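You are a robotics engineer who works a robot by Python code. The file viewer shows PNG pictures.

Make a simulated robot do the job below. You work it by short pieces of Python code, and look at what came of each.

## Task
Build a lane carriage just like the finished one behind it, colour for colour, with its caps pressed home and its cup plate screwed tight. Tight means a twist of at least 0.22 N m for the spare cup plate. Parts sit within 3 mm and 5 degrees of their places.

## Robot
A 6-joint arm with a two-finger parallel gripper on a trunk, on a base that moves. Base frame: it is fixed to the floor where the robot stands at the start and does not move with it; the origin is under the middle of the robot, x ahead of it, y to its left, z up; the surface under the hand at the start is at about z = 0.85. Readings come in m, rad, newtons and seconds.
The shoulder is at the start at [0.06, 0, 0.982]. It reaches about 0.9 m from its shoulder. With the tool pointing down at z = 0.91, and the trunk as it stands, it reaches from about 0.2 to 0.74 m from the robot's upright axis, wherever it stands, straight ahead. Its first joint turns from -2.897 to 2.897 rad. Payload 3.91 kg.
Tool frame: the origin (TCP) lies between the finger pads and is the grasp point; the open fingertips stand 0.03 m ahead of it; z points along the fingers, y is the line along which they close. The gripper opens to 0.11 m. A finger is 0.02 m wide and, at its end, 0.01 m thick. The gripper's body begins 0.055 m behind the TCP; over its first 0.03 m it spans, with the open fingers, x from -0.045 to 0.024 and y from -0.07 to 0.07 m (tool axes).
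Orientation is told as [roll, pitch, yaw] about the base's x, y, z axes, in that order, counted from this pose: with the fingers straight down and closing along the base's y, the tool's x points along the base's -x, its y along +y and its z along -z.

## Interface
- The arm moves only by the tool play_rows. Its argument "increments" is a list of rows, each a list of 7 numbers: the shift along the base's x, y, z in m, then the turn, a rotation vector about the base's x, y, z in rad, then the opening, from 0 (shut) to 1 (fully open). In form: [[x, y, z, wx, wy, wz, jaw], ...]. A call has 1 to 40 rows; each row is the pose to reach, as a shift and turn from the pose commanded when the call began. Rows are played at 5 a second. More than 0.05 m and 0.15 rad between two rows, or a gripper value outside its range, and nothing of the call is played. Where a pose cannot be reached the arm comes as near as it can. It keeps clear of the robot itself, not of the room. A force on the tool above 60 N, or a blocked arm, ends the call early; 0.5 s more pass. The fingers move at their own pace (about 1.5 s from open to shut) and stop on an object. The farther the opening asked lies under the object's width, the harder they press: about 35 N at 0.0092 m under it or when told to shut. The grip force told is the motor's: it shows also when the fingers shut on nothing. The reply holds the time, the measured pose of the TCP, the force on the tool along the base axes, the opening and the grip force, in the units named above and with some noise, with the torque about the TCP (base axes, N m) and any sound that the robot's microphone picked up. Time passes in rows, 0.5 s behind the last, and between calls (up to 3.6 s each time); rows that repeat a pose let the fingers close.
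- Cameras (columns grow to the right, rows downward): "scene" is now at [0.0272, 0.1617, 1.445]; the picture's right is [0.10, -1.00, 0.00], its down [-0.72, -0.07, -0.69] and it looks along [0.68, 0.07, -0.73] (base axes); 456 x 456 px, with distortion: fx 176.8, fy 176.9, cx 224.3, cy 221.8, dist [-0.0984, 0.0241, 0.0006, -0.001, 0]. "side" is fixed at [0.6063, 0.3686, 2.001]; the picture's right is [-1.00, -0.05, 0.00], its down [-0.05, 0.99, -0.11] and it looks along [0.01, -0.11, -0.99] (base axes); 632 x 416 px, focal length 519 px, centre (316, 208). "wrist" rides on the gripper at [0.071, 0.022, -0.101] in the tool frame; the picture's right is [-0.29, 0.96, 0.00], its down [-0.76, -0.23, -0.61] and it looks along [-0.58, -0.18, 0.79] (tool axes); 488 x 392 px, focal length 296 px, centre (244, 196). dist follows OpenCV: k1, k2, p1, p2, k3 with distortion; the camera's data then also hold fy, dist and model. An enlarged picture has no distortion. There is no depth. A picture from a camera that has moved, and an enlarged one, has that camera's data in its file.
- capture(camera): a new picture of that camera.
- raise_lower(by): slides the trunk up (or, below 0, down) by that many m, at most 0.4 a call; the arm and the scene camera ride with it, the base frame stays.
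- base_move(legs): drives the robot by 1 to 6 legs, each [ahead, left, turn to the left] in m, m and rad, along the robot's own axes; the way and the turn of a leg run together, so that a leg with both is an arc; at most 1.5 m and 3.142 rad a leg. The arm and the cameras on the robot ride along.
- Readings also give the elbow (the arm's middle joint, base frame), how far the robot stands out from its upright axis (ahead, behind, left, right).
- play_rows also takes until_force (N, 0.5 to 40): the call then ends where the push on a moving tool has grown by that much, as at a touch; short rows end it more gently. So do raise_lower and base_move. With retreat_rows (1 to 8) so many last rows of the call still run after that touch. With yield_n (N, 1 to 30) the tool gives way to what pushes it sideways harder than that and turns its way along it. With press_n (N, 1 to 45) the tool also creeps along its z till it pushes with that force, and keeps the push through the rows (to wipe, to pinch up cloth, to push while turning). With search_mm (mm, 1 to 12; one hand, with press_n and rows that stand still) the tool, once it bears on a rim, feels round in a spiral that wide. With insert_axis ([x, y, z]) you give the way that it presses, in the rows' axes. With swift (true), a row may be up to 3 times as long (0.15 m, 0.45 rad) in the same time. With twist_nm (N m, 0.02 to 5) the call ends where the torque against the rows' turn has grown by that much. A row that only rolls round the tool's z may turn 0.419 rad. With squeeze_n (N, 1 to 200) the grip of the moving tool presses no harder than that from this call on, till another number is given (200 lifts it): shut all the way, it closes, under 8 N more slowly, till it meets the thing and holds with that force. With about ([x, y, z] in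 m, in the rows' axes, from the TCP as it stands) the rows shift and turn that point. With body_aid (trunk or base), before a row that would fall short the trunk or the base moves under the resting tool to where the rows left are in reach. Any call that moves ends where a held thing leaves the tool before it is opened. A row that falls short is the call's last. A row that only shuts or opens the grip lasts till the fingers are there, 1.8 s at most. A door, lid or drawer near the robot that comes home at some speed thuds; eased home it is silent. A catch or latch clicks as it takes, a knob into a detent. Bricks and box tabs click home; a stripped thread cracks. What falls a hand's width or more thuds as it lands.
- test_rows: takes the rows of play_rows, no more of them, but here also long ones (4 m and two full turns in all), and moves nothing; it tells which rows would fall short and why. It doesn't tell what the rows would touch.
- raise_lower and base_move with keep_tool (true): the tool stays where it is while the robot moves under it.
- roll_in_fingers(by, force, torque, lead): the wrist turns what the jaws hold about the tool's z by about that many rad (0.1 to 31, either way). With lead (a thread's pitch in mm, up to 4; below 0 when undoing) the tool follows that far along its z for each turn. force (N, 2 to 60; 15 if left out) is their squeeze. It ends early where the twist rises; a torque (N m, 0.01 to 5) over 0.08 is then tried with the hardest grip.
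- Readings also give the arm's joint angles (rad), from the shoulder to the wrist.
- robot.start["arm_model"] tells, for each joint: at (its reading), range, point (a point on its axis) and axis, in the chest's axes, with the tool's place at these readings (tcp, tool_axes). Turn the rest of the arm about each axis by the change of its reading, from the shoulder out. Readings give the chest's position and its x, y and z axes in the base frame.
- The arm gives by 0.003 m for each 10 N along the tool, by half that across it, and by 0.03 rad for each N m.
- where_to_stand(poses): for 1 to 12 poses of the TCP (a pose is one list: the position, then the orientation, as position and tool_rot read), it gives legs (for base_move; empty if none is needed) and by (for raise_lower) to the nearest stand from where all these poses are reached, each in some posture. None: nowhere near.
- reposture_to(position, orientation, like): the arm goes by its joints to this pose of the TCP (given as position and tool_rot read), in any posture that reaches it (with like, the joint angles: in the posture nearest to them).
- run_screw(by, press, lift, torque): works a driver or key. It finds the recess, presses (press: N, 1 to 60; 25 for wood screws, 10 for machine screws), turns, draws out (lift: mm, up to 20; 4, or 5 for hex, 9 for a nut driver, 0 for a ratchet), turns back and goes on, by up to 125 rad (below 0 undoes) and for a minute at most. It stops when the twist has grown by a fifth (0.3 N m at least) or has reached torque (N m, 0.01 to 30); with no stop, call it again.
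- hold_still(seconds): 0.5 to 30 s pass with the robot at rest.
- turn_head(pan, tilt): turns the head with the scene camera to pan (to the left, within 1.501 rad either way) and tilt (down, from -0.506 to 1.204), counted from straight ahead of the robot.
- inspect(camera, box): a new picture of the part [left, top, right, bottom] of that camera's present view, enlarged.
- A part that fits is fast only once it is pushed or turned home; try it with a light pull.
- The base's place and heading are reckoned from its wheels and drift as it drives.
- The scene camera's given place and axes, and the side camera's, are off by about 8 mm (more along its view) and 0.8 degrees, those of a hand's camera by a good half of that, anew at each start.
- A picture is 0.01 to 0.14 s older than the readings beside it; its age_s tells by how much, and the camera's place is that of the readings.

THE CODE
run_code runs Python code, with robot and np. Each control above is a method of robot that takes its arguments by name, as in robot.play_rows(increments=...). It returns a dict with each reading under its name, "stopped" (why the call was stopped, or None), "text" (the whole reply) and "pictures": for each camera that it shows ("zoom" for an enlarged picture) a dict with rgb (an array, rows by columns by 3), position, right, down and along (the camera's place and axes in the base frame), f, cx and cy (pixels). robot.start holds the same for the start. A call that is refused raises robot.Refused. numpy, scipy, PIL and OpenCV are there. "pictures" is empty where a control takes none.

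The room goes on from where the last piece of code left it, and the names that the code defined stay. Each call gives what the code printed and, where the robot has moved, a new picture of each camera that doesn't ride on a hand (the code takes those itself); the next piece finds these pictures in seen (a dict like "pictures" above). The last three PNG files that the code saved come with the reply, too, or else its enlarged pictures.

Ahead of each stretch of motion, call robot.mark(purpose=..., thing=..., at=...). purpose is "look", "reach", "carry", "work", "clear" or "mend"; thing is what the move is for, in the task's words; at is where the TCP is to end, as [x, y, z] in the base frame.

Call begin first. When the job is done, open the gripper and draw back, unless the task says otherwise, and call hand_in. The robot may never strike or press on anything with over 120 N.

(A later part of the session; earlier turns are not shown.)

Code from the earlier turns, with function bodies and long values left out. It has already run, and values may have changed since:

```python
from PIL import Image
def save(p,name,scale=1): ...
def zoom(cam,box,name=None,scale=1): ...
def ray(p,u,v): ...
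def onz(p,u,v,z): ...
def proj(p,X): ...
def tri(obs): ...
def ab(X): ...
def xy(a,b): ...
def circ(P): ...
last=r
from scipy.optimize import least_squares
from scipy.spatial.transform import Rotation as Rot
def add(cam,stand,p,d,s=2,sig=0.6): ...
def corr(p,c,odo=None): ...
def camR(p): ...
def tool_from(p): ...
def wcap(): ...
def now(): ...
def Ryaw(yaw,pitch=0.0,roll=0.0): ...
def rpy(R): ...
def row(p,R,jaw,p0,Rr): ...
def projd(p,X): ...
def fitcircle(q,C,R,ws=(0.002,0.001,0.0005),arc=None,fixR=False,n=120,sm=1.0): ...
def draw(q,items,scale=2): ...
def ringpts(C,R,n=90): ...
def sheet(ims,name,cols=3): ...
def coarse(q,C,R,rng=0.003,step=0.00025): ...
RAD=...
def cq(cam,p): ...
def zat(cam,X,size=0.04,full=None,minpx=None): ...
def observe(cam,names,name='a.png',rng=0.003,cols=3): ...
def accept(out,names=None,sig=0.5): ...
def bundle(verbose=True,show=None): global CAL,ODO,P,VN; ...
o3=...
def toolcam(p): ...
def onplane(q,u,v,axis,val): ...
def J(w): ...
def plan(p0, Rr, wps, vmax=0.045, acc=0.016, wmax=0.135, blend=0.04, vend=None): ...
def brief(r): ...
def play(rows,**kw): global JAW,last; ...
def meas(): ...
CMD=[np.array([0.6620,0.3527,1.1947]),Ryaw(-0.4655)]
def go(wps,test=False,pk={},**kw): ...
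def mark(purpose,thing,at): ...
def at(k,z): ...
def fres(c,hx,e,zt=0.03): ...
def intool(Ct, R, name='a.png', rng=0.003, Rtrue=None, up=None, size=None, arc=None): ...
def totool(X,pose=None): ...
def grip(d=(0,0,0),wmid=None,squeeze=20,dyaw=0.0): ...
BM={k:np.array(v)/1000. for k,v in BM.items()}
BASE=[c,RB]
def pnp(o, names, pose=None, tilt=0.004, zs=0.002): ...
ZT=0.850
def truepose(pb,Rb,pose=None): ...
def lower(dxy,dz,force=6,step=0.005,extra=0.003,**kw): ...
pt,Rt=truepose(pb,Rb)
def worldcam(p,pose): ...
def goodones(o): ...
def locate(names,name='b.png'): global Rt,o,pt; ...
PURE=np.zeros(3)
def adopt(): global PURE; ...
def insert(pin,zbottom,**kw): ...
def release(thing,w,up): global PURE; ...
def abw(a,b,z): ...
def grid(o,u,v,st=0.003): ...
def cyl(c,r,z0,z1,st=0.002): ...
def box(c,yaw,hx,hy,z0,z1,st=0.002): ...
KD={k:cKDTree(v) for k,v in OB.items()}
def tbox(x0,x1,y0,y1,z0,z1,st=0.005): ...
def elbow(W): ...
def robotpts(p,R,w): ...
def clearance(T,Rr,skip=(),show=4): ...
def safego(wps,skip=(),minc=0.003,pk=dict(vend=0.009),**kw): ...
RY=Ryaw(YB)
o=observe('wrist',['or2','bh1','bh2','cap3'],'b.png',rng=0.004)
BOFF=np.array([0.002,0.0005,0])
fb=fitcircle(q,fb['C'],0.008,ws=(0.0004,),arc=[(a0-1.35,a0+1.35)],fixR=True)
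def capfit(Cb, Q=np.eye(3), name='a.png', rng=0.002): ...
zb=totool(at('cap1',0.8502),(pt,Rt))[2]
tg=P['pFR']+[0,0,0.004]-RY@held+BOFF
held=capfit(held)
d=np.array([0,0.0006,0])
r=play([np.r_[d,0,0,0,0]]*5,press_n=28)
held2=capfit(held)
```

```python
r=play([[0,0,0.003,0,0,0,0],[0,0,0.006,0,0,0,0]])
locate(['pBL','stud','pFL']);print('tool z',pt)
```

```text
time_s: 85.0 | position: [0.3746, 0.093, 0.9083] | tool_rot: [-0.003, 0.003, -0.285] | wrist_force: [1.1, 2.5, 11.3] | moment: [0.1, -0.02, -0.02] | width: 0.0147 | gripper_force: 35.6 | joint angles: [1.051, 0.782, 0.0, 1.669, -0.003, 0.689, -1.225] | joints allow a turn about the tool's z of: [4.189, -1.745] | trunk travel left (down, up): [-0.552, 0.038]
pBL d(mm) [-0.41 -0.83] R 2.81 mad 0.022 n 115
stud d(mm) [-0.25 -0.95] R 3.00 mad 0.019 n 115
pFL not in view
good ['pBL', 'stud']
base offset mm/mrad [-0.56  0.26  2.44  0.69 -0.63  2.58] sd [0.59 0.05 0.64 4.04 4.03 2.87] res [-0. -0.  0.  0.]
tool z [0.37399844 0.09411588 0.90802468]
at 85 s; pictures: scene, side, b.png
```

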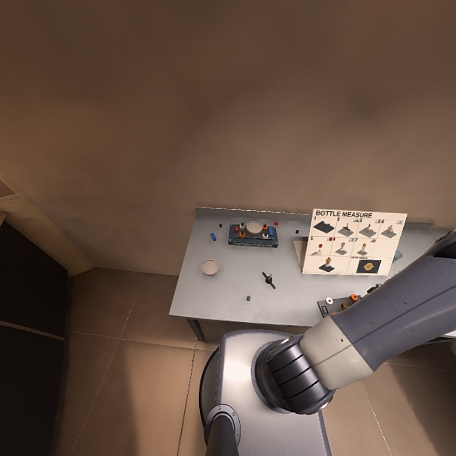

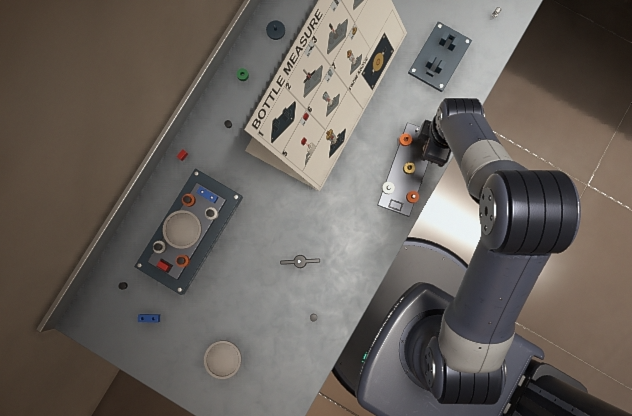

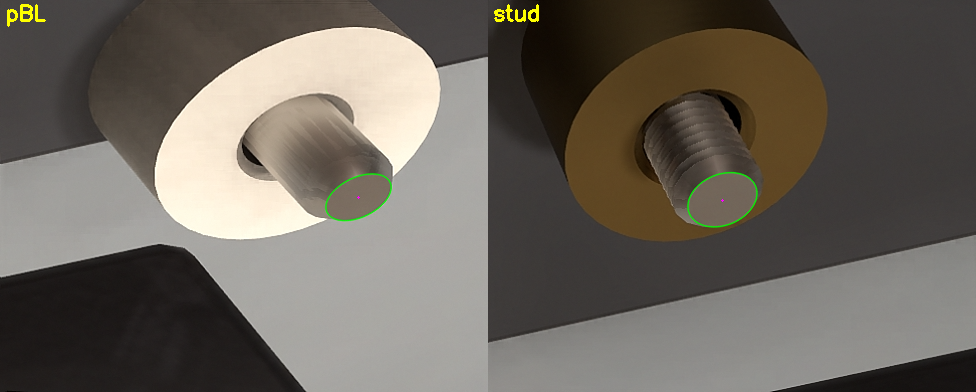

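```python
r=play([[0,0,0.003,0,0,0,0],[0,0,0.0058,0,0,0,0]])
locate(['pBL','stud','pFL']);print('tool z',pt)
held2=capfit(held)
os_=observe('side',['pBL','pFL','stud'],'c.png')
```

```text
time_s: 85.6 | position: [0.3746, 0.093, 0.9083] | tool_rot: [-0.001, 0.001, -0.284] | wrist_force: [-0.7, 1.8, -4.9] | moment: [0.01, -0.05, 0.04] | width: 0.0147 | gripper_force: 35.1 | joint angles: [1.051, 0.778, 0.0, 1.67, -0.003, 0.689, -1.225] | joints allow a turn about the tool's z of: [4.189, -1.745] | trunk travel left (down, up): [-0.552, 0.038]
pBL d(mm) [1.54 0.71] R 2.81 mad 0.025 n 114
stud d(mm) [1.56 0.6 ] R 3.00 mad 0.018 n 116
pFL d(mm) [1.42 0.78] R 2.83 mad 0.019 n 72
good ['pBL', 'stud']
base offset mm/mrad [-0.43  0.28  2.21  0.65 -0.58  3.08] sd [0.59 0.05 0.64 4.03 4.01 2.88] res [-0. -0.  0.  0.]
tool z [0.37383741 0.09411729 0.90825582]
cap bottom (tool) [-0.65 -0.1  32.99] mad 0.013 top-bottom [ -0.2   -0.12 -12.65] mad 0.017 free R 8.02
pBL d(mm) [ 0.65 -0.26] R 2.87 mad 0.046 n 120
pFL d(mm) [ 0.55 -0.26] R 2.87 mad 0.024 n 120
stud d(mm) [ 0.59 -0.33] R 2.96 mad 0.016 n 114
at 86 s; pictures: scene, side, b.png, a.png, c.png
```

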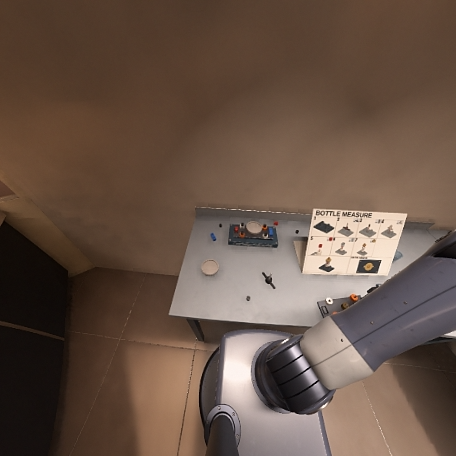

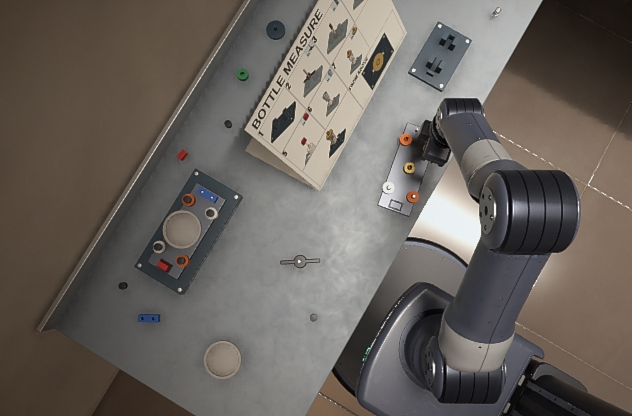

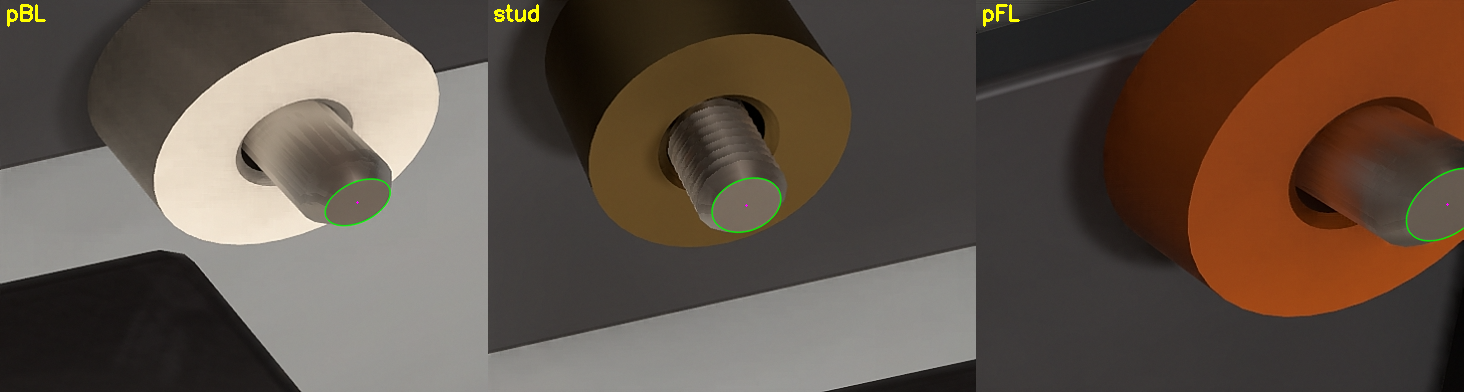

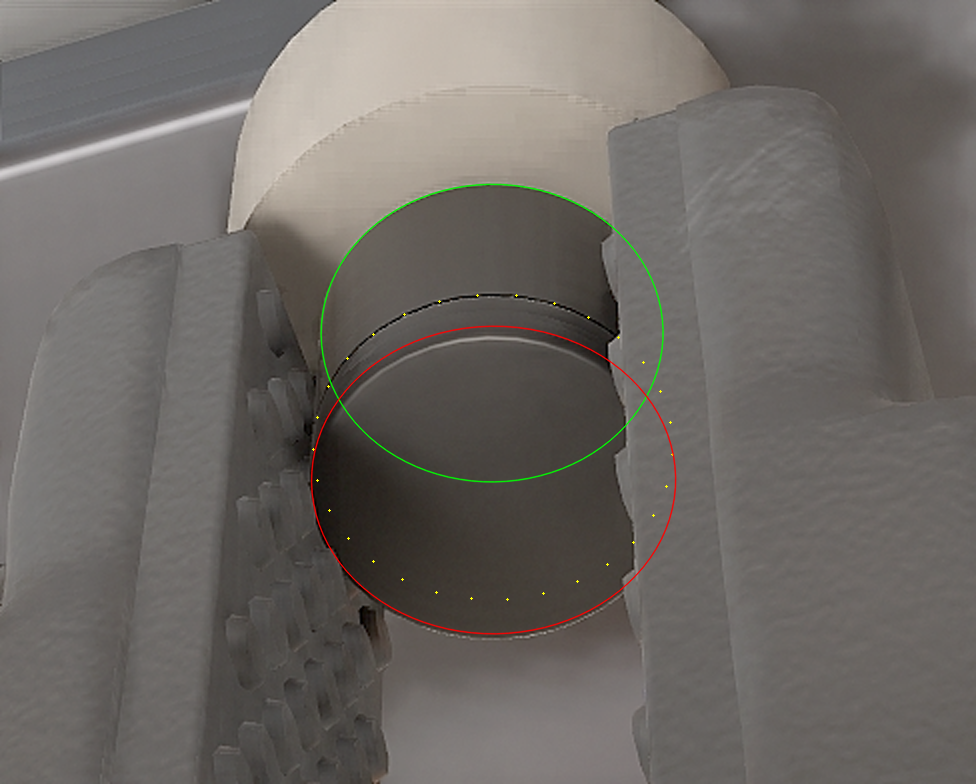

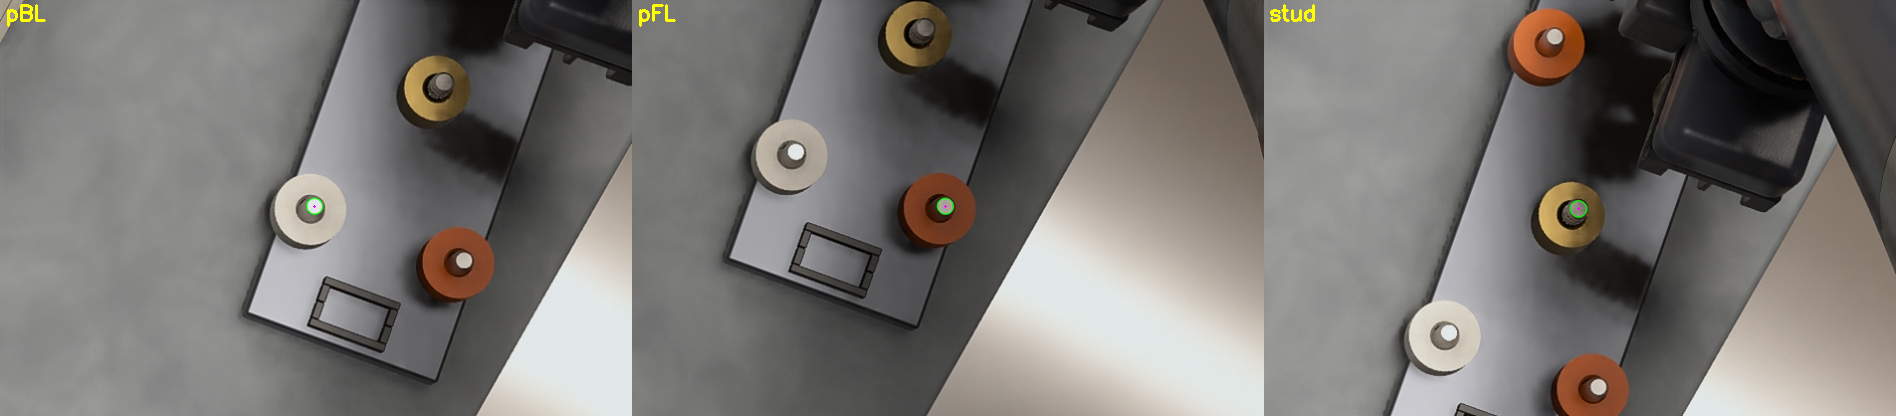

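```python
for k in os_:
    a=onz(cq('side',os_[k][1]),*os_[k][2:4],P[k][2]);b=onz(cq('side',o3[k][1]),*o3[k][2:4],P[k][2]);print(k,'plate moved',((a-b)*1000).round(2))
def release2(thing,w,up,fz):
    global PURE
    CMD[0]=np.r_[(CMD[0]+PURE)[:2],pt[2]-fz/2600];PURE=np.zeros(3)
    mark('clear',thing,at(CMD[0],up));r=play([[0,0,0,0,0,0,J(w)]]);p,R=meas();print('meas-cmd',((p-CMD[0])*1000).round(1));return r
r=release2('cap',0.026,0.95,-4.9)
mark('reach','cap',at('cap2',ZT+0.033))
r=safego([(at(CMD[0],0.96),None,None),(at('cap2',0.955),None,J(0.034)),(at('cap2',ZT+0.036),None,None)],pk=dict(vend=0.008),minc=0.002)
def captable(k,Q=np.eye(3)):
    # find the cap on the table; its distance from its width
    Cb=totool(at(k,0.8502));Cb=capfit(Cb,Q,rng=0.004);return Cb
Cb=captable('cap2');p,R=meas();print('z by readings',p[2]-0.8502)
save(wcap(),'c.png',2)
z=zoom('side',[365,115,450,222],'b.png',1.5)
```

```text
pBL plate moved [ 0.47 -0.22  0.  ]
pFL plate moved [ 0.46 -0.12  0.  ]
stud plate moved [ 0.3  -0.17  0.  ]
time_s: 86.6 | position: [0.3755, 0.0924, 0.9086] | tool_rot: [-0.005, 0.002, -0.286] | wrist_force: [-0.2, -0.5, 0.7] | mean force: [-0.58, -0.09, -0.11] | moment: [0.0, -0.03, -0.05] | width: 0.0259 | gripper_force: 0.1 | joint angles: [1.049, 0.778, 0.0, 1.674, -0.005, 0.684, -1.222] | joints allow a turn about the tool's z of: [4.189, -1.745] | trunk travel left (down, up): [-0.552, 0.038]
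meas-cmd [ 0.9 -0.2 -2. ]
max reach 0.426; [(('pFR', 'fingers'), np.float64(4.7), 0.0), (('cap2', 'fingers'), np.float64(9.1), 15.0), (('base', 'fingers'), np.float64(14.9), 0.0), (('pBR', 'fingers'), np.float64(37.0), 0.0)]
time_s: 90.5 | position: [0.6093, 0.4809, 0.8854] | tool_rot: [0.001, -0.002, -0.289] | wrist_force: [0.1, 0.3, -1.0] | moment: [-0.05, 0.04, 0.0] | width: 0.035 | gripper_force: 0.2 | joint angles: [-0.314, 0.641, 0.0, 2.217, 0.009, 0.281, 0.127] | joints allow a turn about the tool's z of: [2.793, -3.142] | trunk travel left (down, up): [-0.552, 0.038]
cmd [0.6077 0.481  0.886 ] [ 0.     0.    -0.284] cam-cmd [ 1.   1.  -0.2] [ 2.6 -2.1 -4.8] read-cmd [ 1.6 -0.1 -0.6]
cap bottom (tool) [ 0.84 -0.85 35.8 ] mad 0.010 top-bottom [ -0.02   0.03 -12.65] mad 0.013 free R 8.02
z by readings 0.035411343046659716
at 90 s; pictures: scene, side, a.png, c.png, b.png
```

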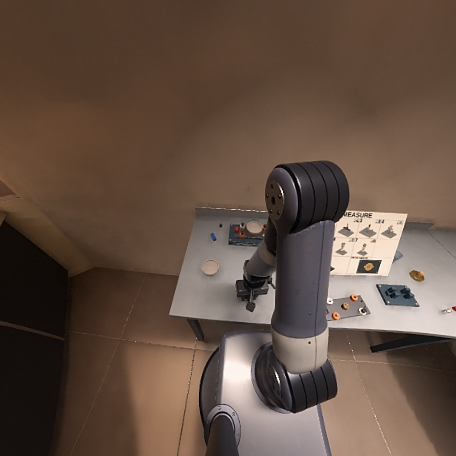

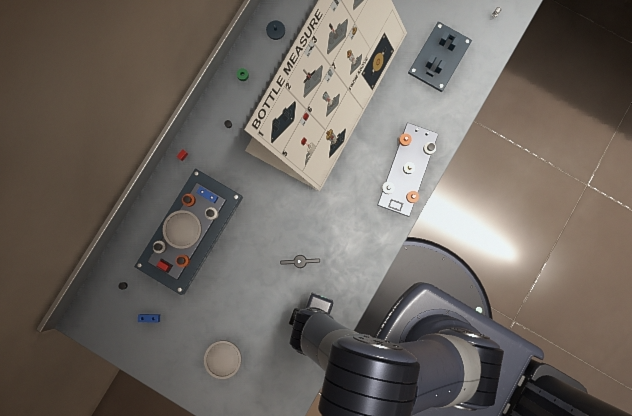

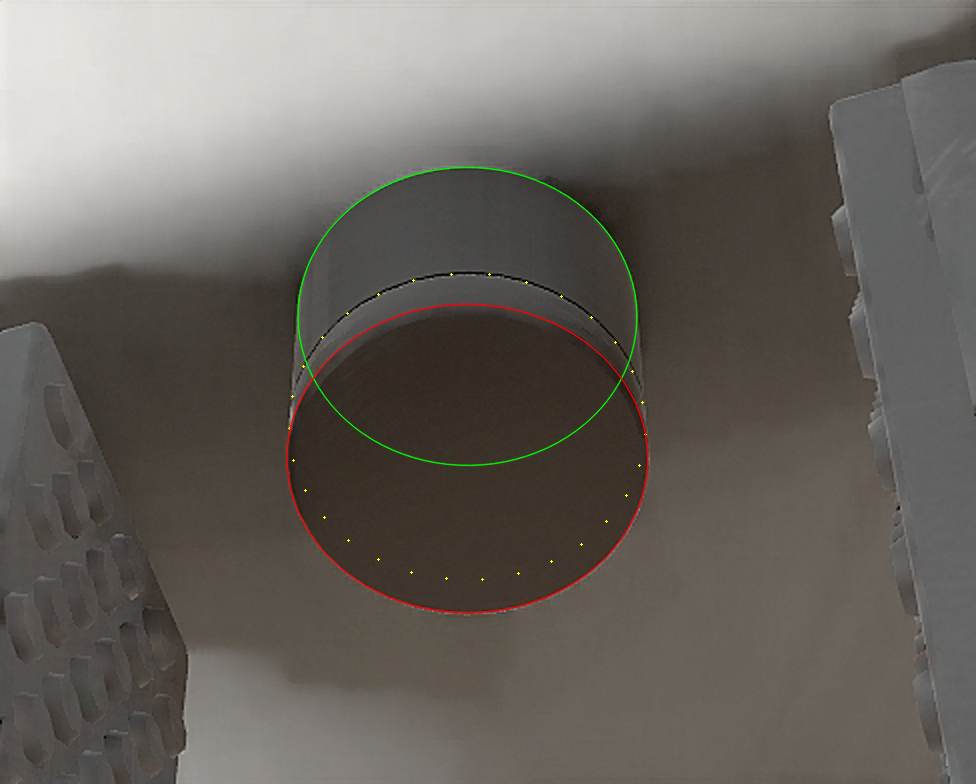

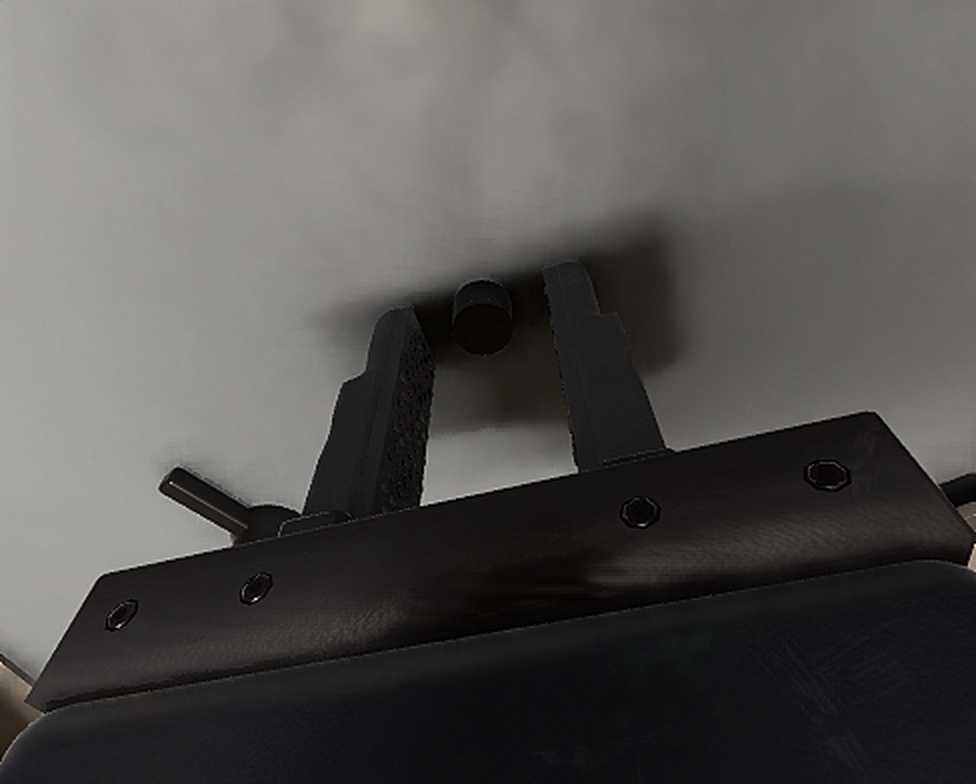

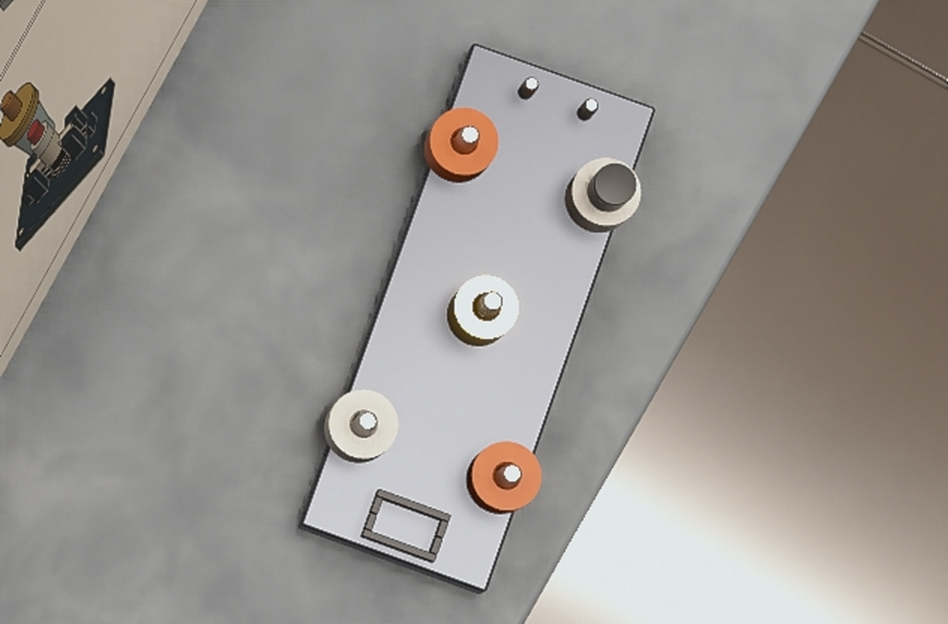

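```python
BASE0=[BASE[0].copy(),BASE[1].copy()]
for k in ['FR','FL','BL','BR']: BM['c'+k]=BM['p'+k]+[0,0,0.0028];RAD['c'+k]=0.0079
def updatebase(names):
    os_=observe('side',names,'d.png');A=[];B=[]
    for k in os_:
        if os_[k][4]['mad']<7e-5:
            a=onz(cq('side',os_[k][1]),*os_[k][2:4],P[k][2]);b=onz(cq('side',o3[k][1]),*o3[k][2:4],P[k][2]);X=BASE0[0]+BASE0[1]@BM[k];A.append(X+a-b);B.append(X-BASE0[0])
    A=np.array(A);B=np.array(B);assert len(A)>=2
    s=least_squares(lambda x:((B@Rot.from_rotvec([0,0,x[2]]).as_matrix().T+BASE0[0]+[x[0],x[1],0]-A)[:,:2]*1000).ravel(),[0,0,0],x_scale=1e-3)
    print('plate moved (mm, mm, mrad)',(s.x*1000).round(2),'res',abs(s.fun).max().round(2))
    BASE[:]=[BASE0[0]+[s.x[0],s.x[1],0],Rot.from_rotvec([0,0,s.x[2]]).as_matrix()@BASE0[1]]
    for k in BM: P[k]=BASE[0]+BASE[1]@BM[k]
updatebase(['pBL','pFL','pBR','stud','dB','dF'])
r=grip(CMD[1]@(Cb-[0,0,0.0333]),0.026,squeeze=200);del KD['cap2']
assert 0.011<r['width']<0.018
held=capfit([0,0,0.0329]);BOFF=np.array([0.0018,0,0])
mark('carry','cap',at('pFL',0.876)-RY@held)
tg=P['pFL']+[0,0,0.004]-RY@held+BOFF
r=safego([(at(CMD[0],0.95),None,None),(at(tg,0.955),RY,None),(tg,None,None)],skip=['pFL'],pk=dict(vend=0.008))
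held=capfit(held)
locate(['pBL','stud','pBR','dB','dF','cFR']);save(wcap(),'c.png',2)
print('part-pin',(pt+Rt@held-P['pFL'])*1000)
```

```text
pBL d(mm) [ 0.66 -0.26] R 2.86 mad 0.049 n 120
pFL d(mm) [ 0.57 -0.27] R 2.89 mad 0.029 n 120
pBR d(mm) [ 0.7  -0.41] R 2.85 mad 0.031 n 120
stud d(mm) [ 0.71 -0.27] R 2.97 mad 0.030 n 120
dB d(mm) [ 0.74 -0.42] R 2.00 mad 0.016 n 120
dF d(mm) [ 0.7  -0.43] R 2.01 mad 0.032 n 120
plate moved (mm, mm, mrad) [ 0.42 -0.15 -1.29] res 0.04
time_s: 92.4 | position: [0.6068, 0.4793, 0.8838] | tool_rot: [0.001, 0.0, -0.289] | wrist_force: [1.8, -0.9, 1.1] | moment: [0.01, -0.01, 0.02] | width: 0.015 | gripper_force: 35.2 | joint angles: [-0.309, 0.648, 0.0, 2.222, 0.007, 0.271, 0.126] | joints allow a turn about the tool's z of: [2.793, -3.142] | trunk travel left (down, up): [-0.552, 0.038]
cap bottom (tool) [-0.68  0.18 32.9 ] mad 0.031 top-bottom [ 1.100e-01 -1.000e-02 -1.265e+01] mad 0.013 free R 7.98
max reach 0.320; [(('base', 'fingers'), np.float64(30.8), 13.0), (('pBL', 'fingers'), np.float64(36.7), 13.0)]
time_s: 95.6 | position: [0.4088, 0.2035, 0.9224] | tool_rot: [0.001, 0.0, -0.289] | wrist_force: [0.6, 1.1, -0.4] | moment: [-0.04, -0.04, 0.04] | width: 0.015 | gripper_force: 35.1 | joint angles: [0.93, 0.585, 0.0, 2.026, 0.003, 0.532, -1.11] | joints allow a turn about the tool's z of: [4.014, -1.92] | trunk travel left (down, up): [-0.552, 0.038]
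cmd [0.4083 0.2053 0.9229] [ 0.     0.    -0.284] cam-cmd [-1.2 -1.5 -0. ] [ 2.4 -1.3 -3.8] read-cmd [ 0.5 -1.8 -0.5]
cap bottom (tool) [-0.77  0.14 32.9 ] mad 0.013 top-bottom [  0.04   0.02 -12.65] mad 0.017 free R 7.98
pBL d(mm) [-1.5  -3.38] R 2.78 mad 0.154 n 112
stud d(mm) [-0.05 -1.76] R 3.00 mad 0.017 n 113
pBR d(mm) [ 0.11 -2.08] R 2.82 mad 0.020 n 110
dB d(mm) [ 0.01 -2.16] R 2.02 mad 0.021 n 112
dF d(mm) [-0.09 -2.13] R 2.02 mad 0.022 n 117
cFR d(mm) [ 0.01 -2.78] R 7.95 mad 0.023 n 117
good ['stud', 'pBR', 'dB', 'dF', 'cFR']
base offset mm/mrad [0.61 0.63 1.44 0.32 3.1  7.83] sd [0.13 0.19 0.22 1.14 1.88 0.94] res [-0.7  0.4  1.5  0.1  0.1 -0.1 -3.3  0.4  1.  -8. ]
part-pin [ 1.75260339 -0.61544867  2.5122648 ]
at 96 s; pictures: scene, side, a.png, b.png, c.png
```

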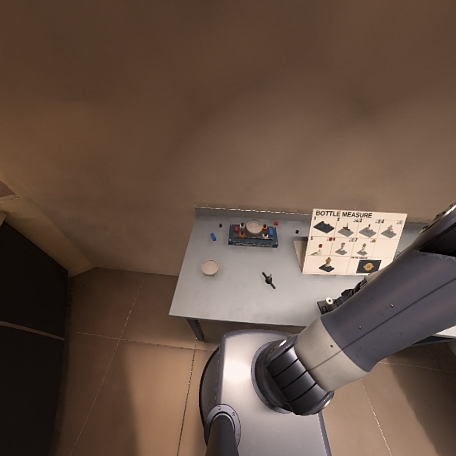

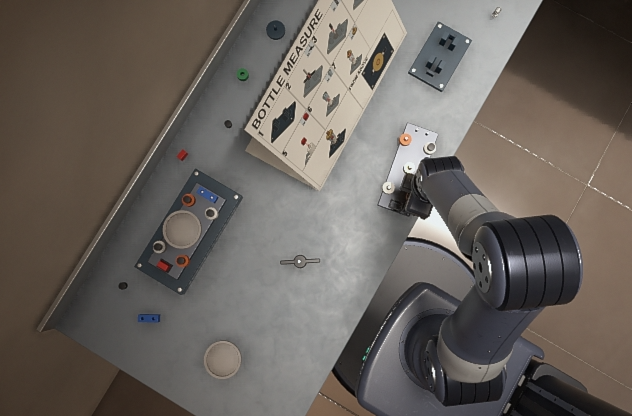

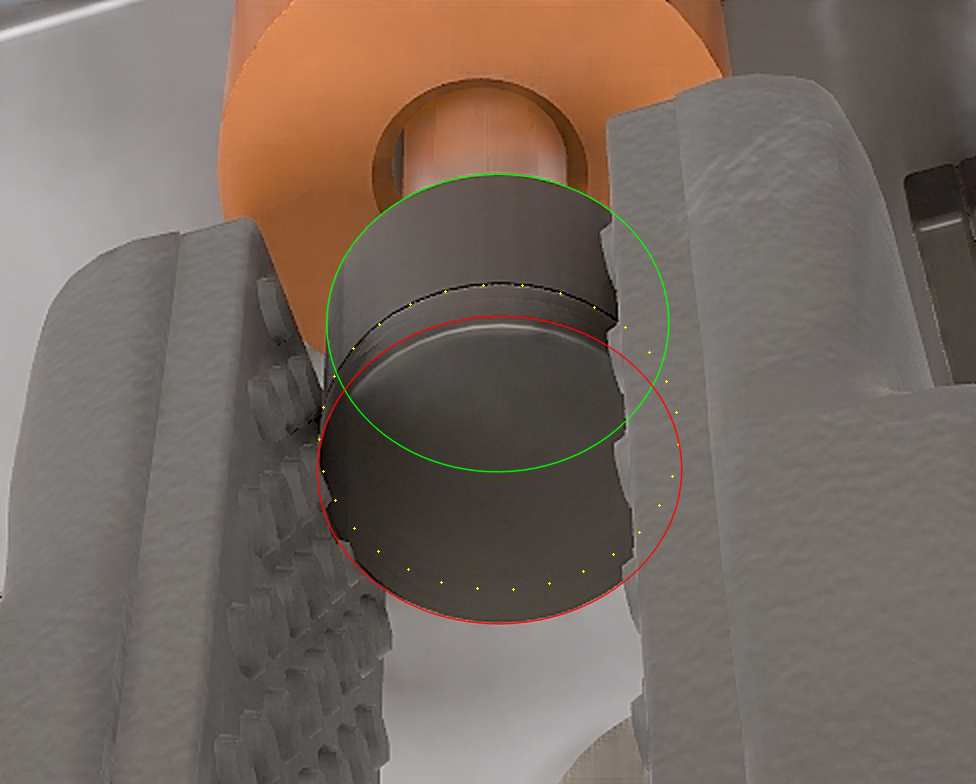

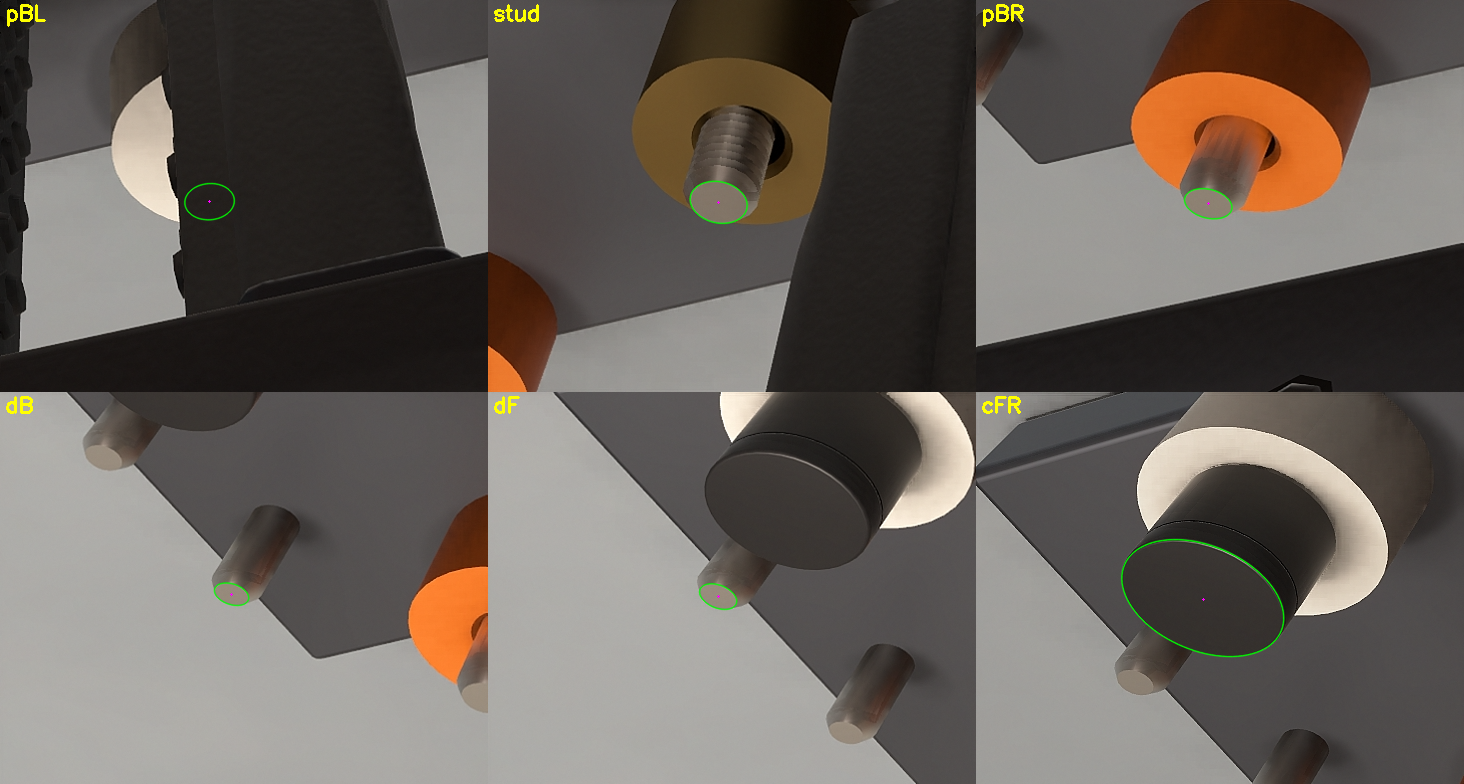

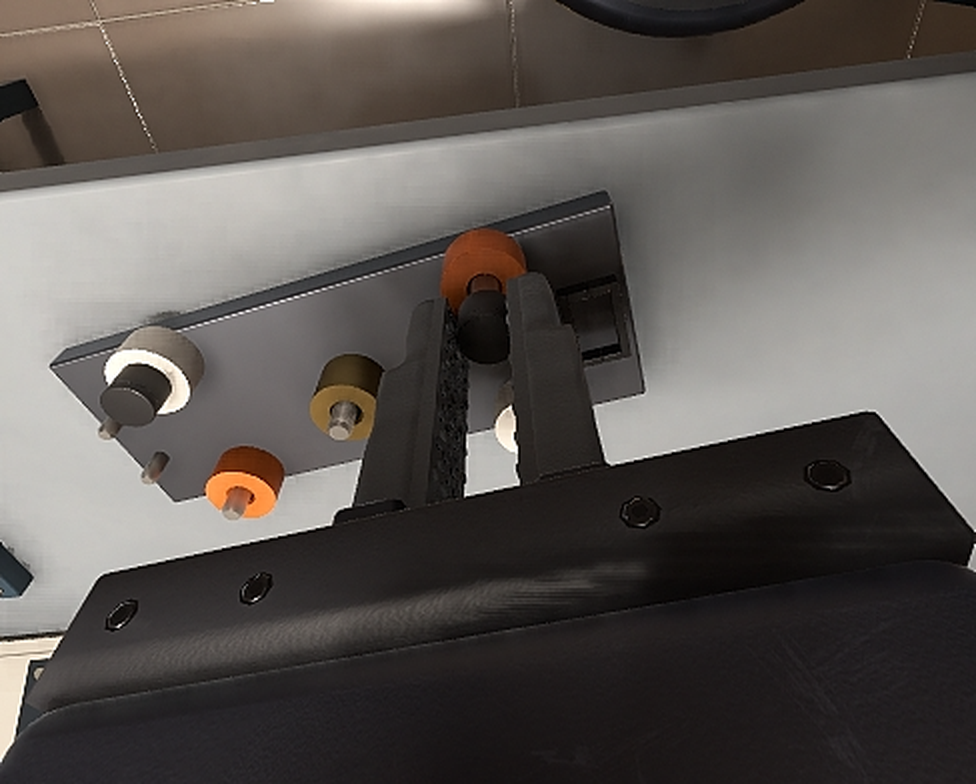

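```python
pb,Rb=pnp(o,['stud','pBR','dB','dF']);pt,Rt=truepose(pb,Rb);print('part-pin',(pt+Rt@held-P['pFL'])*1000)
r=insert('pFL',0.876,force=7,step=0.003,extra=0.003)
held=capfit(held)
locate(['stud','pBR','dB','dF'])
d=(pt+Rt@held-P['pFL'])*1000;print('part-pin',d)
assert d[2]<-7
adopt();mark('work','cap',CMD[0])
r=play([[0]*7]*4,press_n=26)
held2=capfit(held)
locate(['stud','pBR','dB','dF']);save(wcap(),'c.png',2)
print('part-pin',(pt+Rt@held2-P['pFL'])*1000)
```

```text
base offset mm/mrad [ 0.97  0.17  0.81 -3.07  0.31  5.18] sd [0.16 0.21 0.27 1.37 1.45 1.1 ] res [-0.   0.1  0.  -0.1  0.2  0.1 -0.1 -0.2]
part-pin [ 1.22809667 -0.18967097  3.37831463]
time_s: 97.7 | position: [0.4074, 0.2034, 0.9098] | tool_rot: [0.003, 0.0, -0.289] | wrist_force: [0.0, 1.7, 1.8] | moment: [0.06, 0.03, -0.04] | width: 0.015 | gripper_force: 35.2 | joint angles: [0.935, 0.618, 0.0, 2.028, 0.003, 0.499, -1.115] | joints allow a turn about the tool's z of: [4.014, -1.92] | trunk travel left (down, up): [-0.552, 0.038] | stopped in row 8: the force on the tool changed by as much as was asked; the commanded pose now lies on the row's line, as far along as the tool got
stopped: stopped in row 8: the force on the tool changed by as much as was asked; the commanded pose now lies on the row's line, as far along as the tool got | went down 11.6 of 13.4 mm xy dev [ 0.8 -0.8  0. ]
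cap bottom (tool) [-0.77  0.17 32.9 ] mad 0.013 top-bottom [ 7.000e-02 -1.000e-02 -1.265e+01] mad 0.020 free R 7.90
stud d(mm) [1.38 0.21] R 3.00 mad 0.019 n 113
pBR d(mm) [ 1.49 -0.13] R 2.81 mad 0.025 n 108
dB d(mm) [ 1.39 -0.25] R 2.02 mad 0.020 n 113
dF d(mm) [ 1.28 -0.25] R 2.02 mad 0.021 n 114
good ['stud', 'pBR', 'dB', 'dF']
base offset mm/mrad [ 0.7   0.46 -0.09 -4.13  1.    6.03] sd [0.17 0.22 0.26 1.36 1.56 1.22] res [-0.1  0.1  0.2  0.2 -0.  -0.  -0.  -0.2]
part-pin [-0.29645467 -0.32876928 -7.84433038]
time_s: 98.6 | position: [0.4067, 0.205, 0.9094] | tool_rot: [0.003, -0.002, -0.289] | wrist_force: [1.2, 5.0, 25.0] | mean force: [0.7, 3.86, 18.55] | moment: [0.08, -0.02, -0.05] | width: 0.0151 | gripper_force: 35.0 | joint angles: [0.935, 0.625, 0.0, 2.025, 0.009, 0.494, -1.119] | joints allow a turn about the tool's z of: [4.014, -1.92] | trunk travel left (down, up): [-0.552, 0.038] | heard: snap
cap bottom (tool) [-0.86  0.14 32.9 ] mad 0.011 top-bottom [  0.04  -0.   -12.65] mad 0.017 free R 7.97
stud d(mm) [ 0.14 -0.26] R 2.99 mad 0.018 n 109
pBR d(mm) [-0.92  0.18] R 2.66 mad 0.121 n 88
dB d(mm) [ 0.38 -0.55] R 2.02 mad 0.022 n 111
dF d(mm) [ 0.3 -0.6] R 2.02 mad 0.021 n 114
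good ['stud', 'dB', 'dF']
base offset mm/mrad [ 0.34 -0.28  1.67 -4.02  1.92  7.29] sd [0.24 0.33 0.39 1.73 2.55 1.71] res [-0.1  0.1  0.1  0.2 -0.1 -0.2]
part-pin [-0.08202714  0.01673161 -9.28033178]
at 99 s; pictures: scene, side, a.png, b.png, c.png
```

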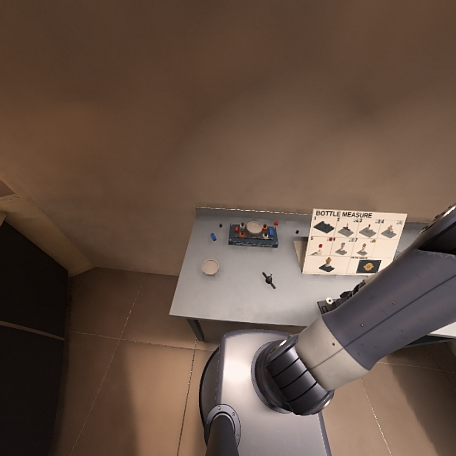

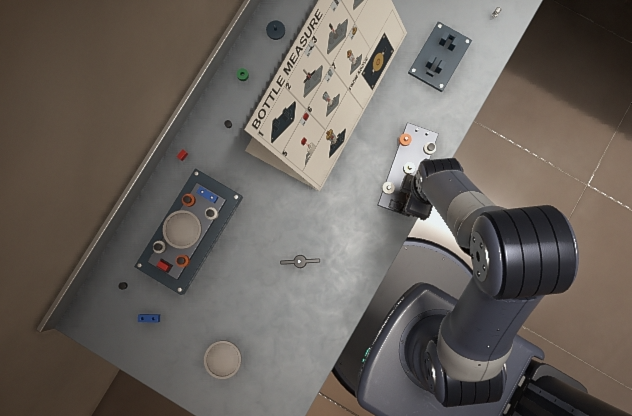

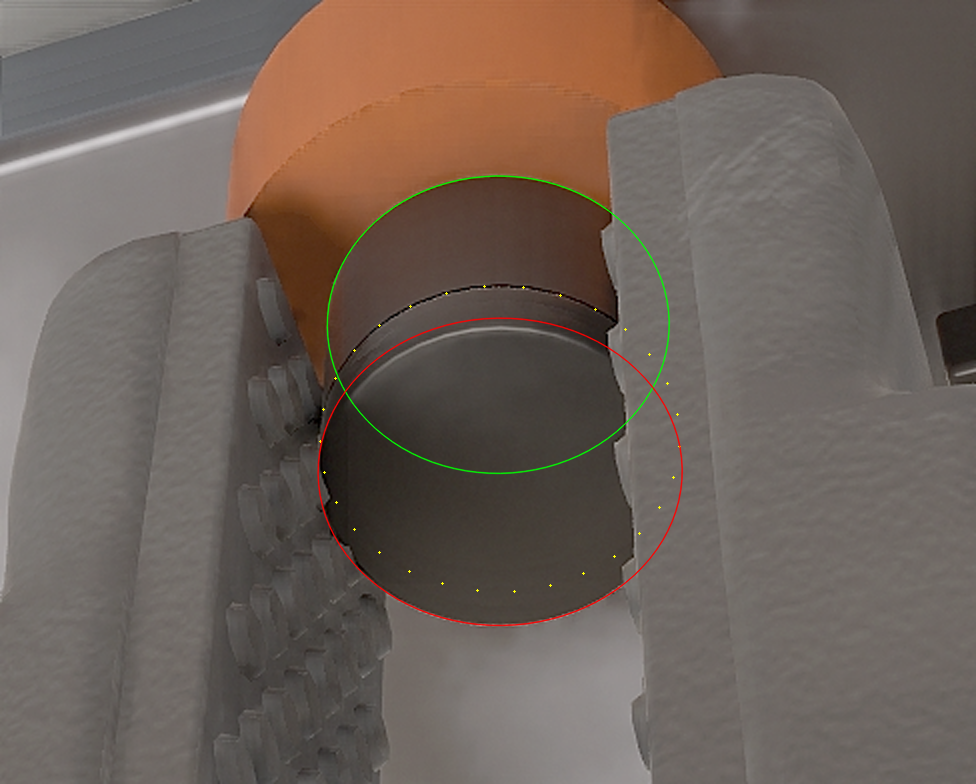

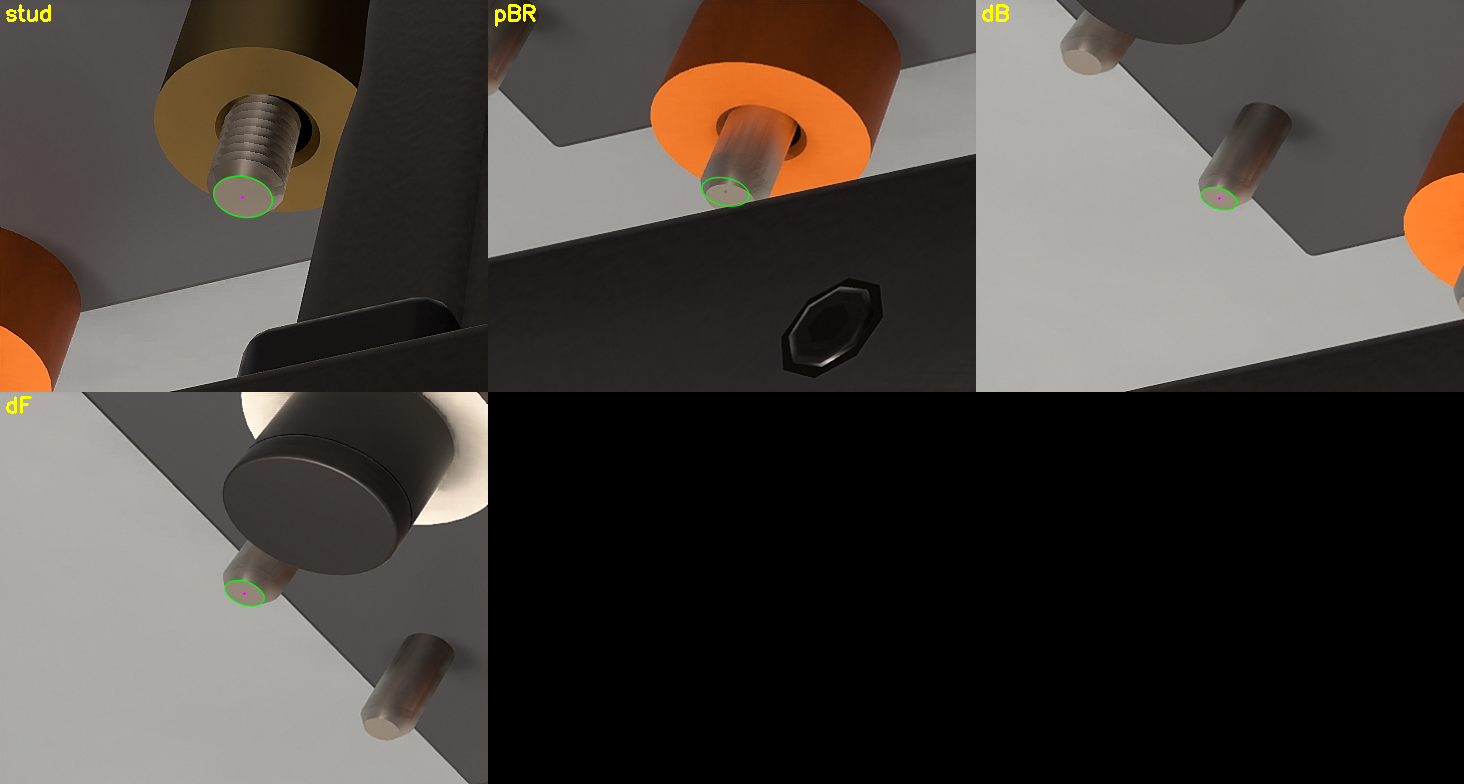

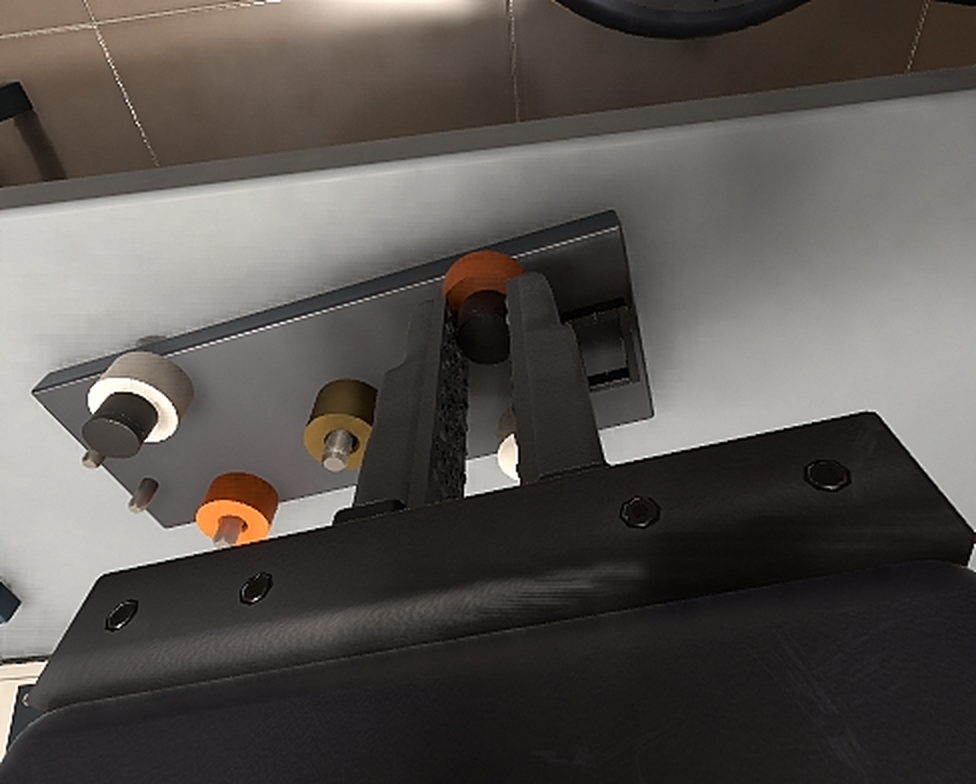

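```python
def pull(k=2700):
    dz=(last['wrist_force'][2]+3.5)/k
    return play([[0,0,dz*t,0,0,0,0] for t in (0.45,0.8,1.0)])
z0=pt[2];r=pull()
locate(['stud','dB','dF']);print('tool rose',(pt[2]-z0)*1000)
assert r['wrist_force'][2]<-1.8 and pt[2]-z0<0.0008
r=release2('cap',0.026,0.95,r['wrist_force'][2]/2)
mark('reach','cap',at('cap3',ZT+0.033))
r=safego([(at(CMD[0],0.965),None,None),(abw(0.37,0.57,0.98),None,None),(at('cap3',0.985),None,J(0.034)),(at('cap3',ZT+0.037),None,None)],pk=dict(vend=0.008),minc=0.002)
Cb=captable('cap3');p,R=meas();print('z by readings',p[2]-0.8502)
updatebase(['pBL','pBR','stud','dB','dF'])
save(wcap(),'c.png',2)
```

```text
time_s: 100.3 | position: [0.4071, 0.2033, 0.9121] | tool_rot: [0.001, 0.0, -0.289] | wrist_force: [-0.6, 0.2, -0.6] | moment: [-0.01, 0.03, 0.0] | width: 0.015 | gripper_force: 35.7 | joint angles: [0.934, 0.614, 0.0, 2.03, 0.003, 0.497, -1.114] | joints allow a turn about the tool's z of: [4.014, -1.92] | trunk travel left (down, up): [-0.552, 0.038] | heard: pop
stud d(mm) [0.91 0.03] R 2.99 mad 0.019 n 112
dB d(mm) [ 1.2  -0.13] R 2.02 mad 0.023 n 111
dF d(mm) [ 1.16 -0.2 ] R 2.02 mad 0.020 n 113
good ['stud', 'dB', 'dF']
base offset mm/mrad [ 0.04 -0.36 -0.62 -2.54  0.32  8.45] sd [0.23 0.31 0.37 1.7  2.36 1.65] res [-0.   0.1  0.2  0.1 -0.1 -0.1]
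tool rose 2.2111035056525674
Traceback (most recent call last):
  File "code49", line 7, in <module>
    assert r['wrist_force'][2]<-1.8 and pt[2]-z0<0.0008
           ^^^^^^^^^^^^^^^^^^^^^^^^^^^^^^^^^^^^^^^^^^^^
AssertionError
at 100 s; pictures: scene, side, b.png
```

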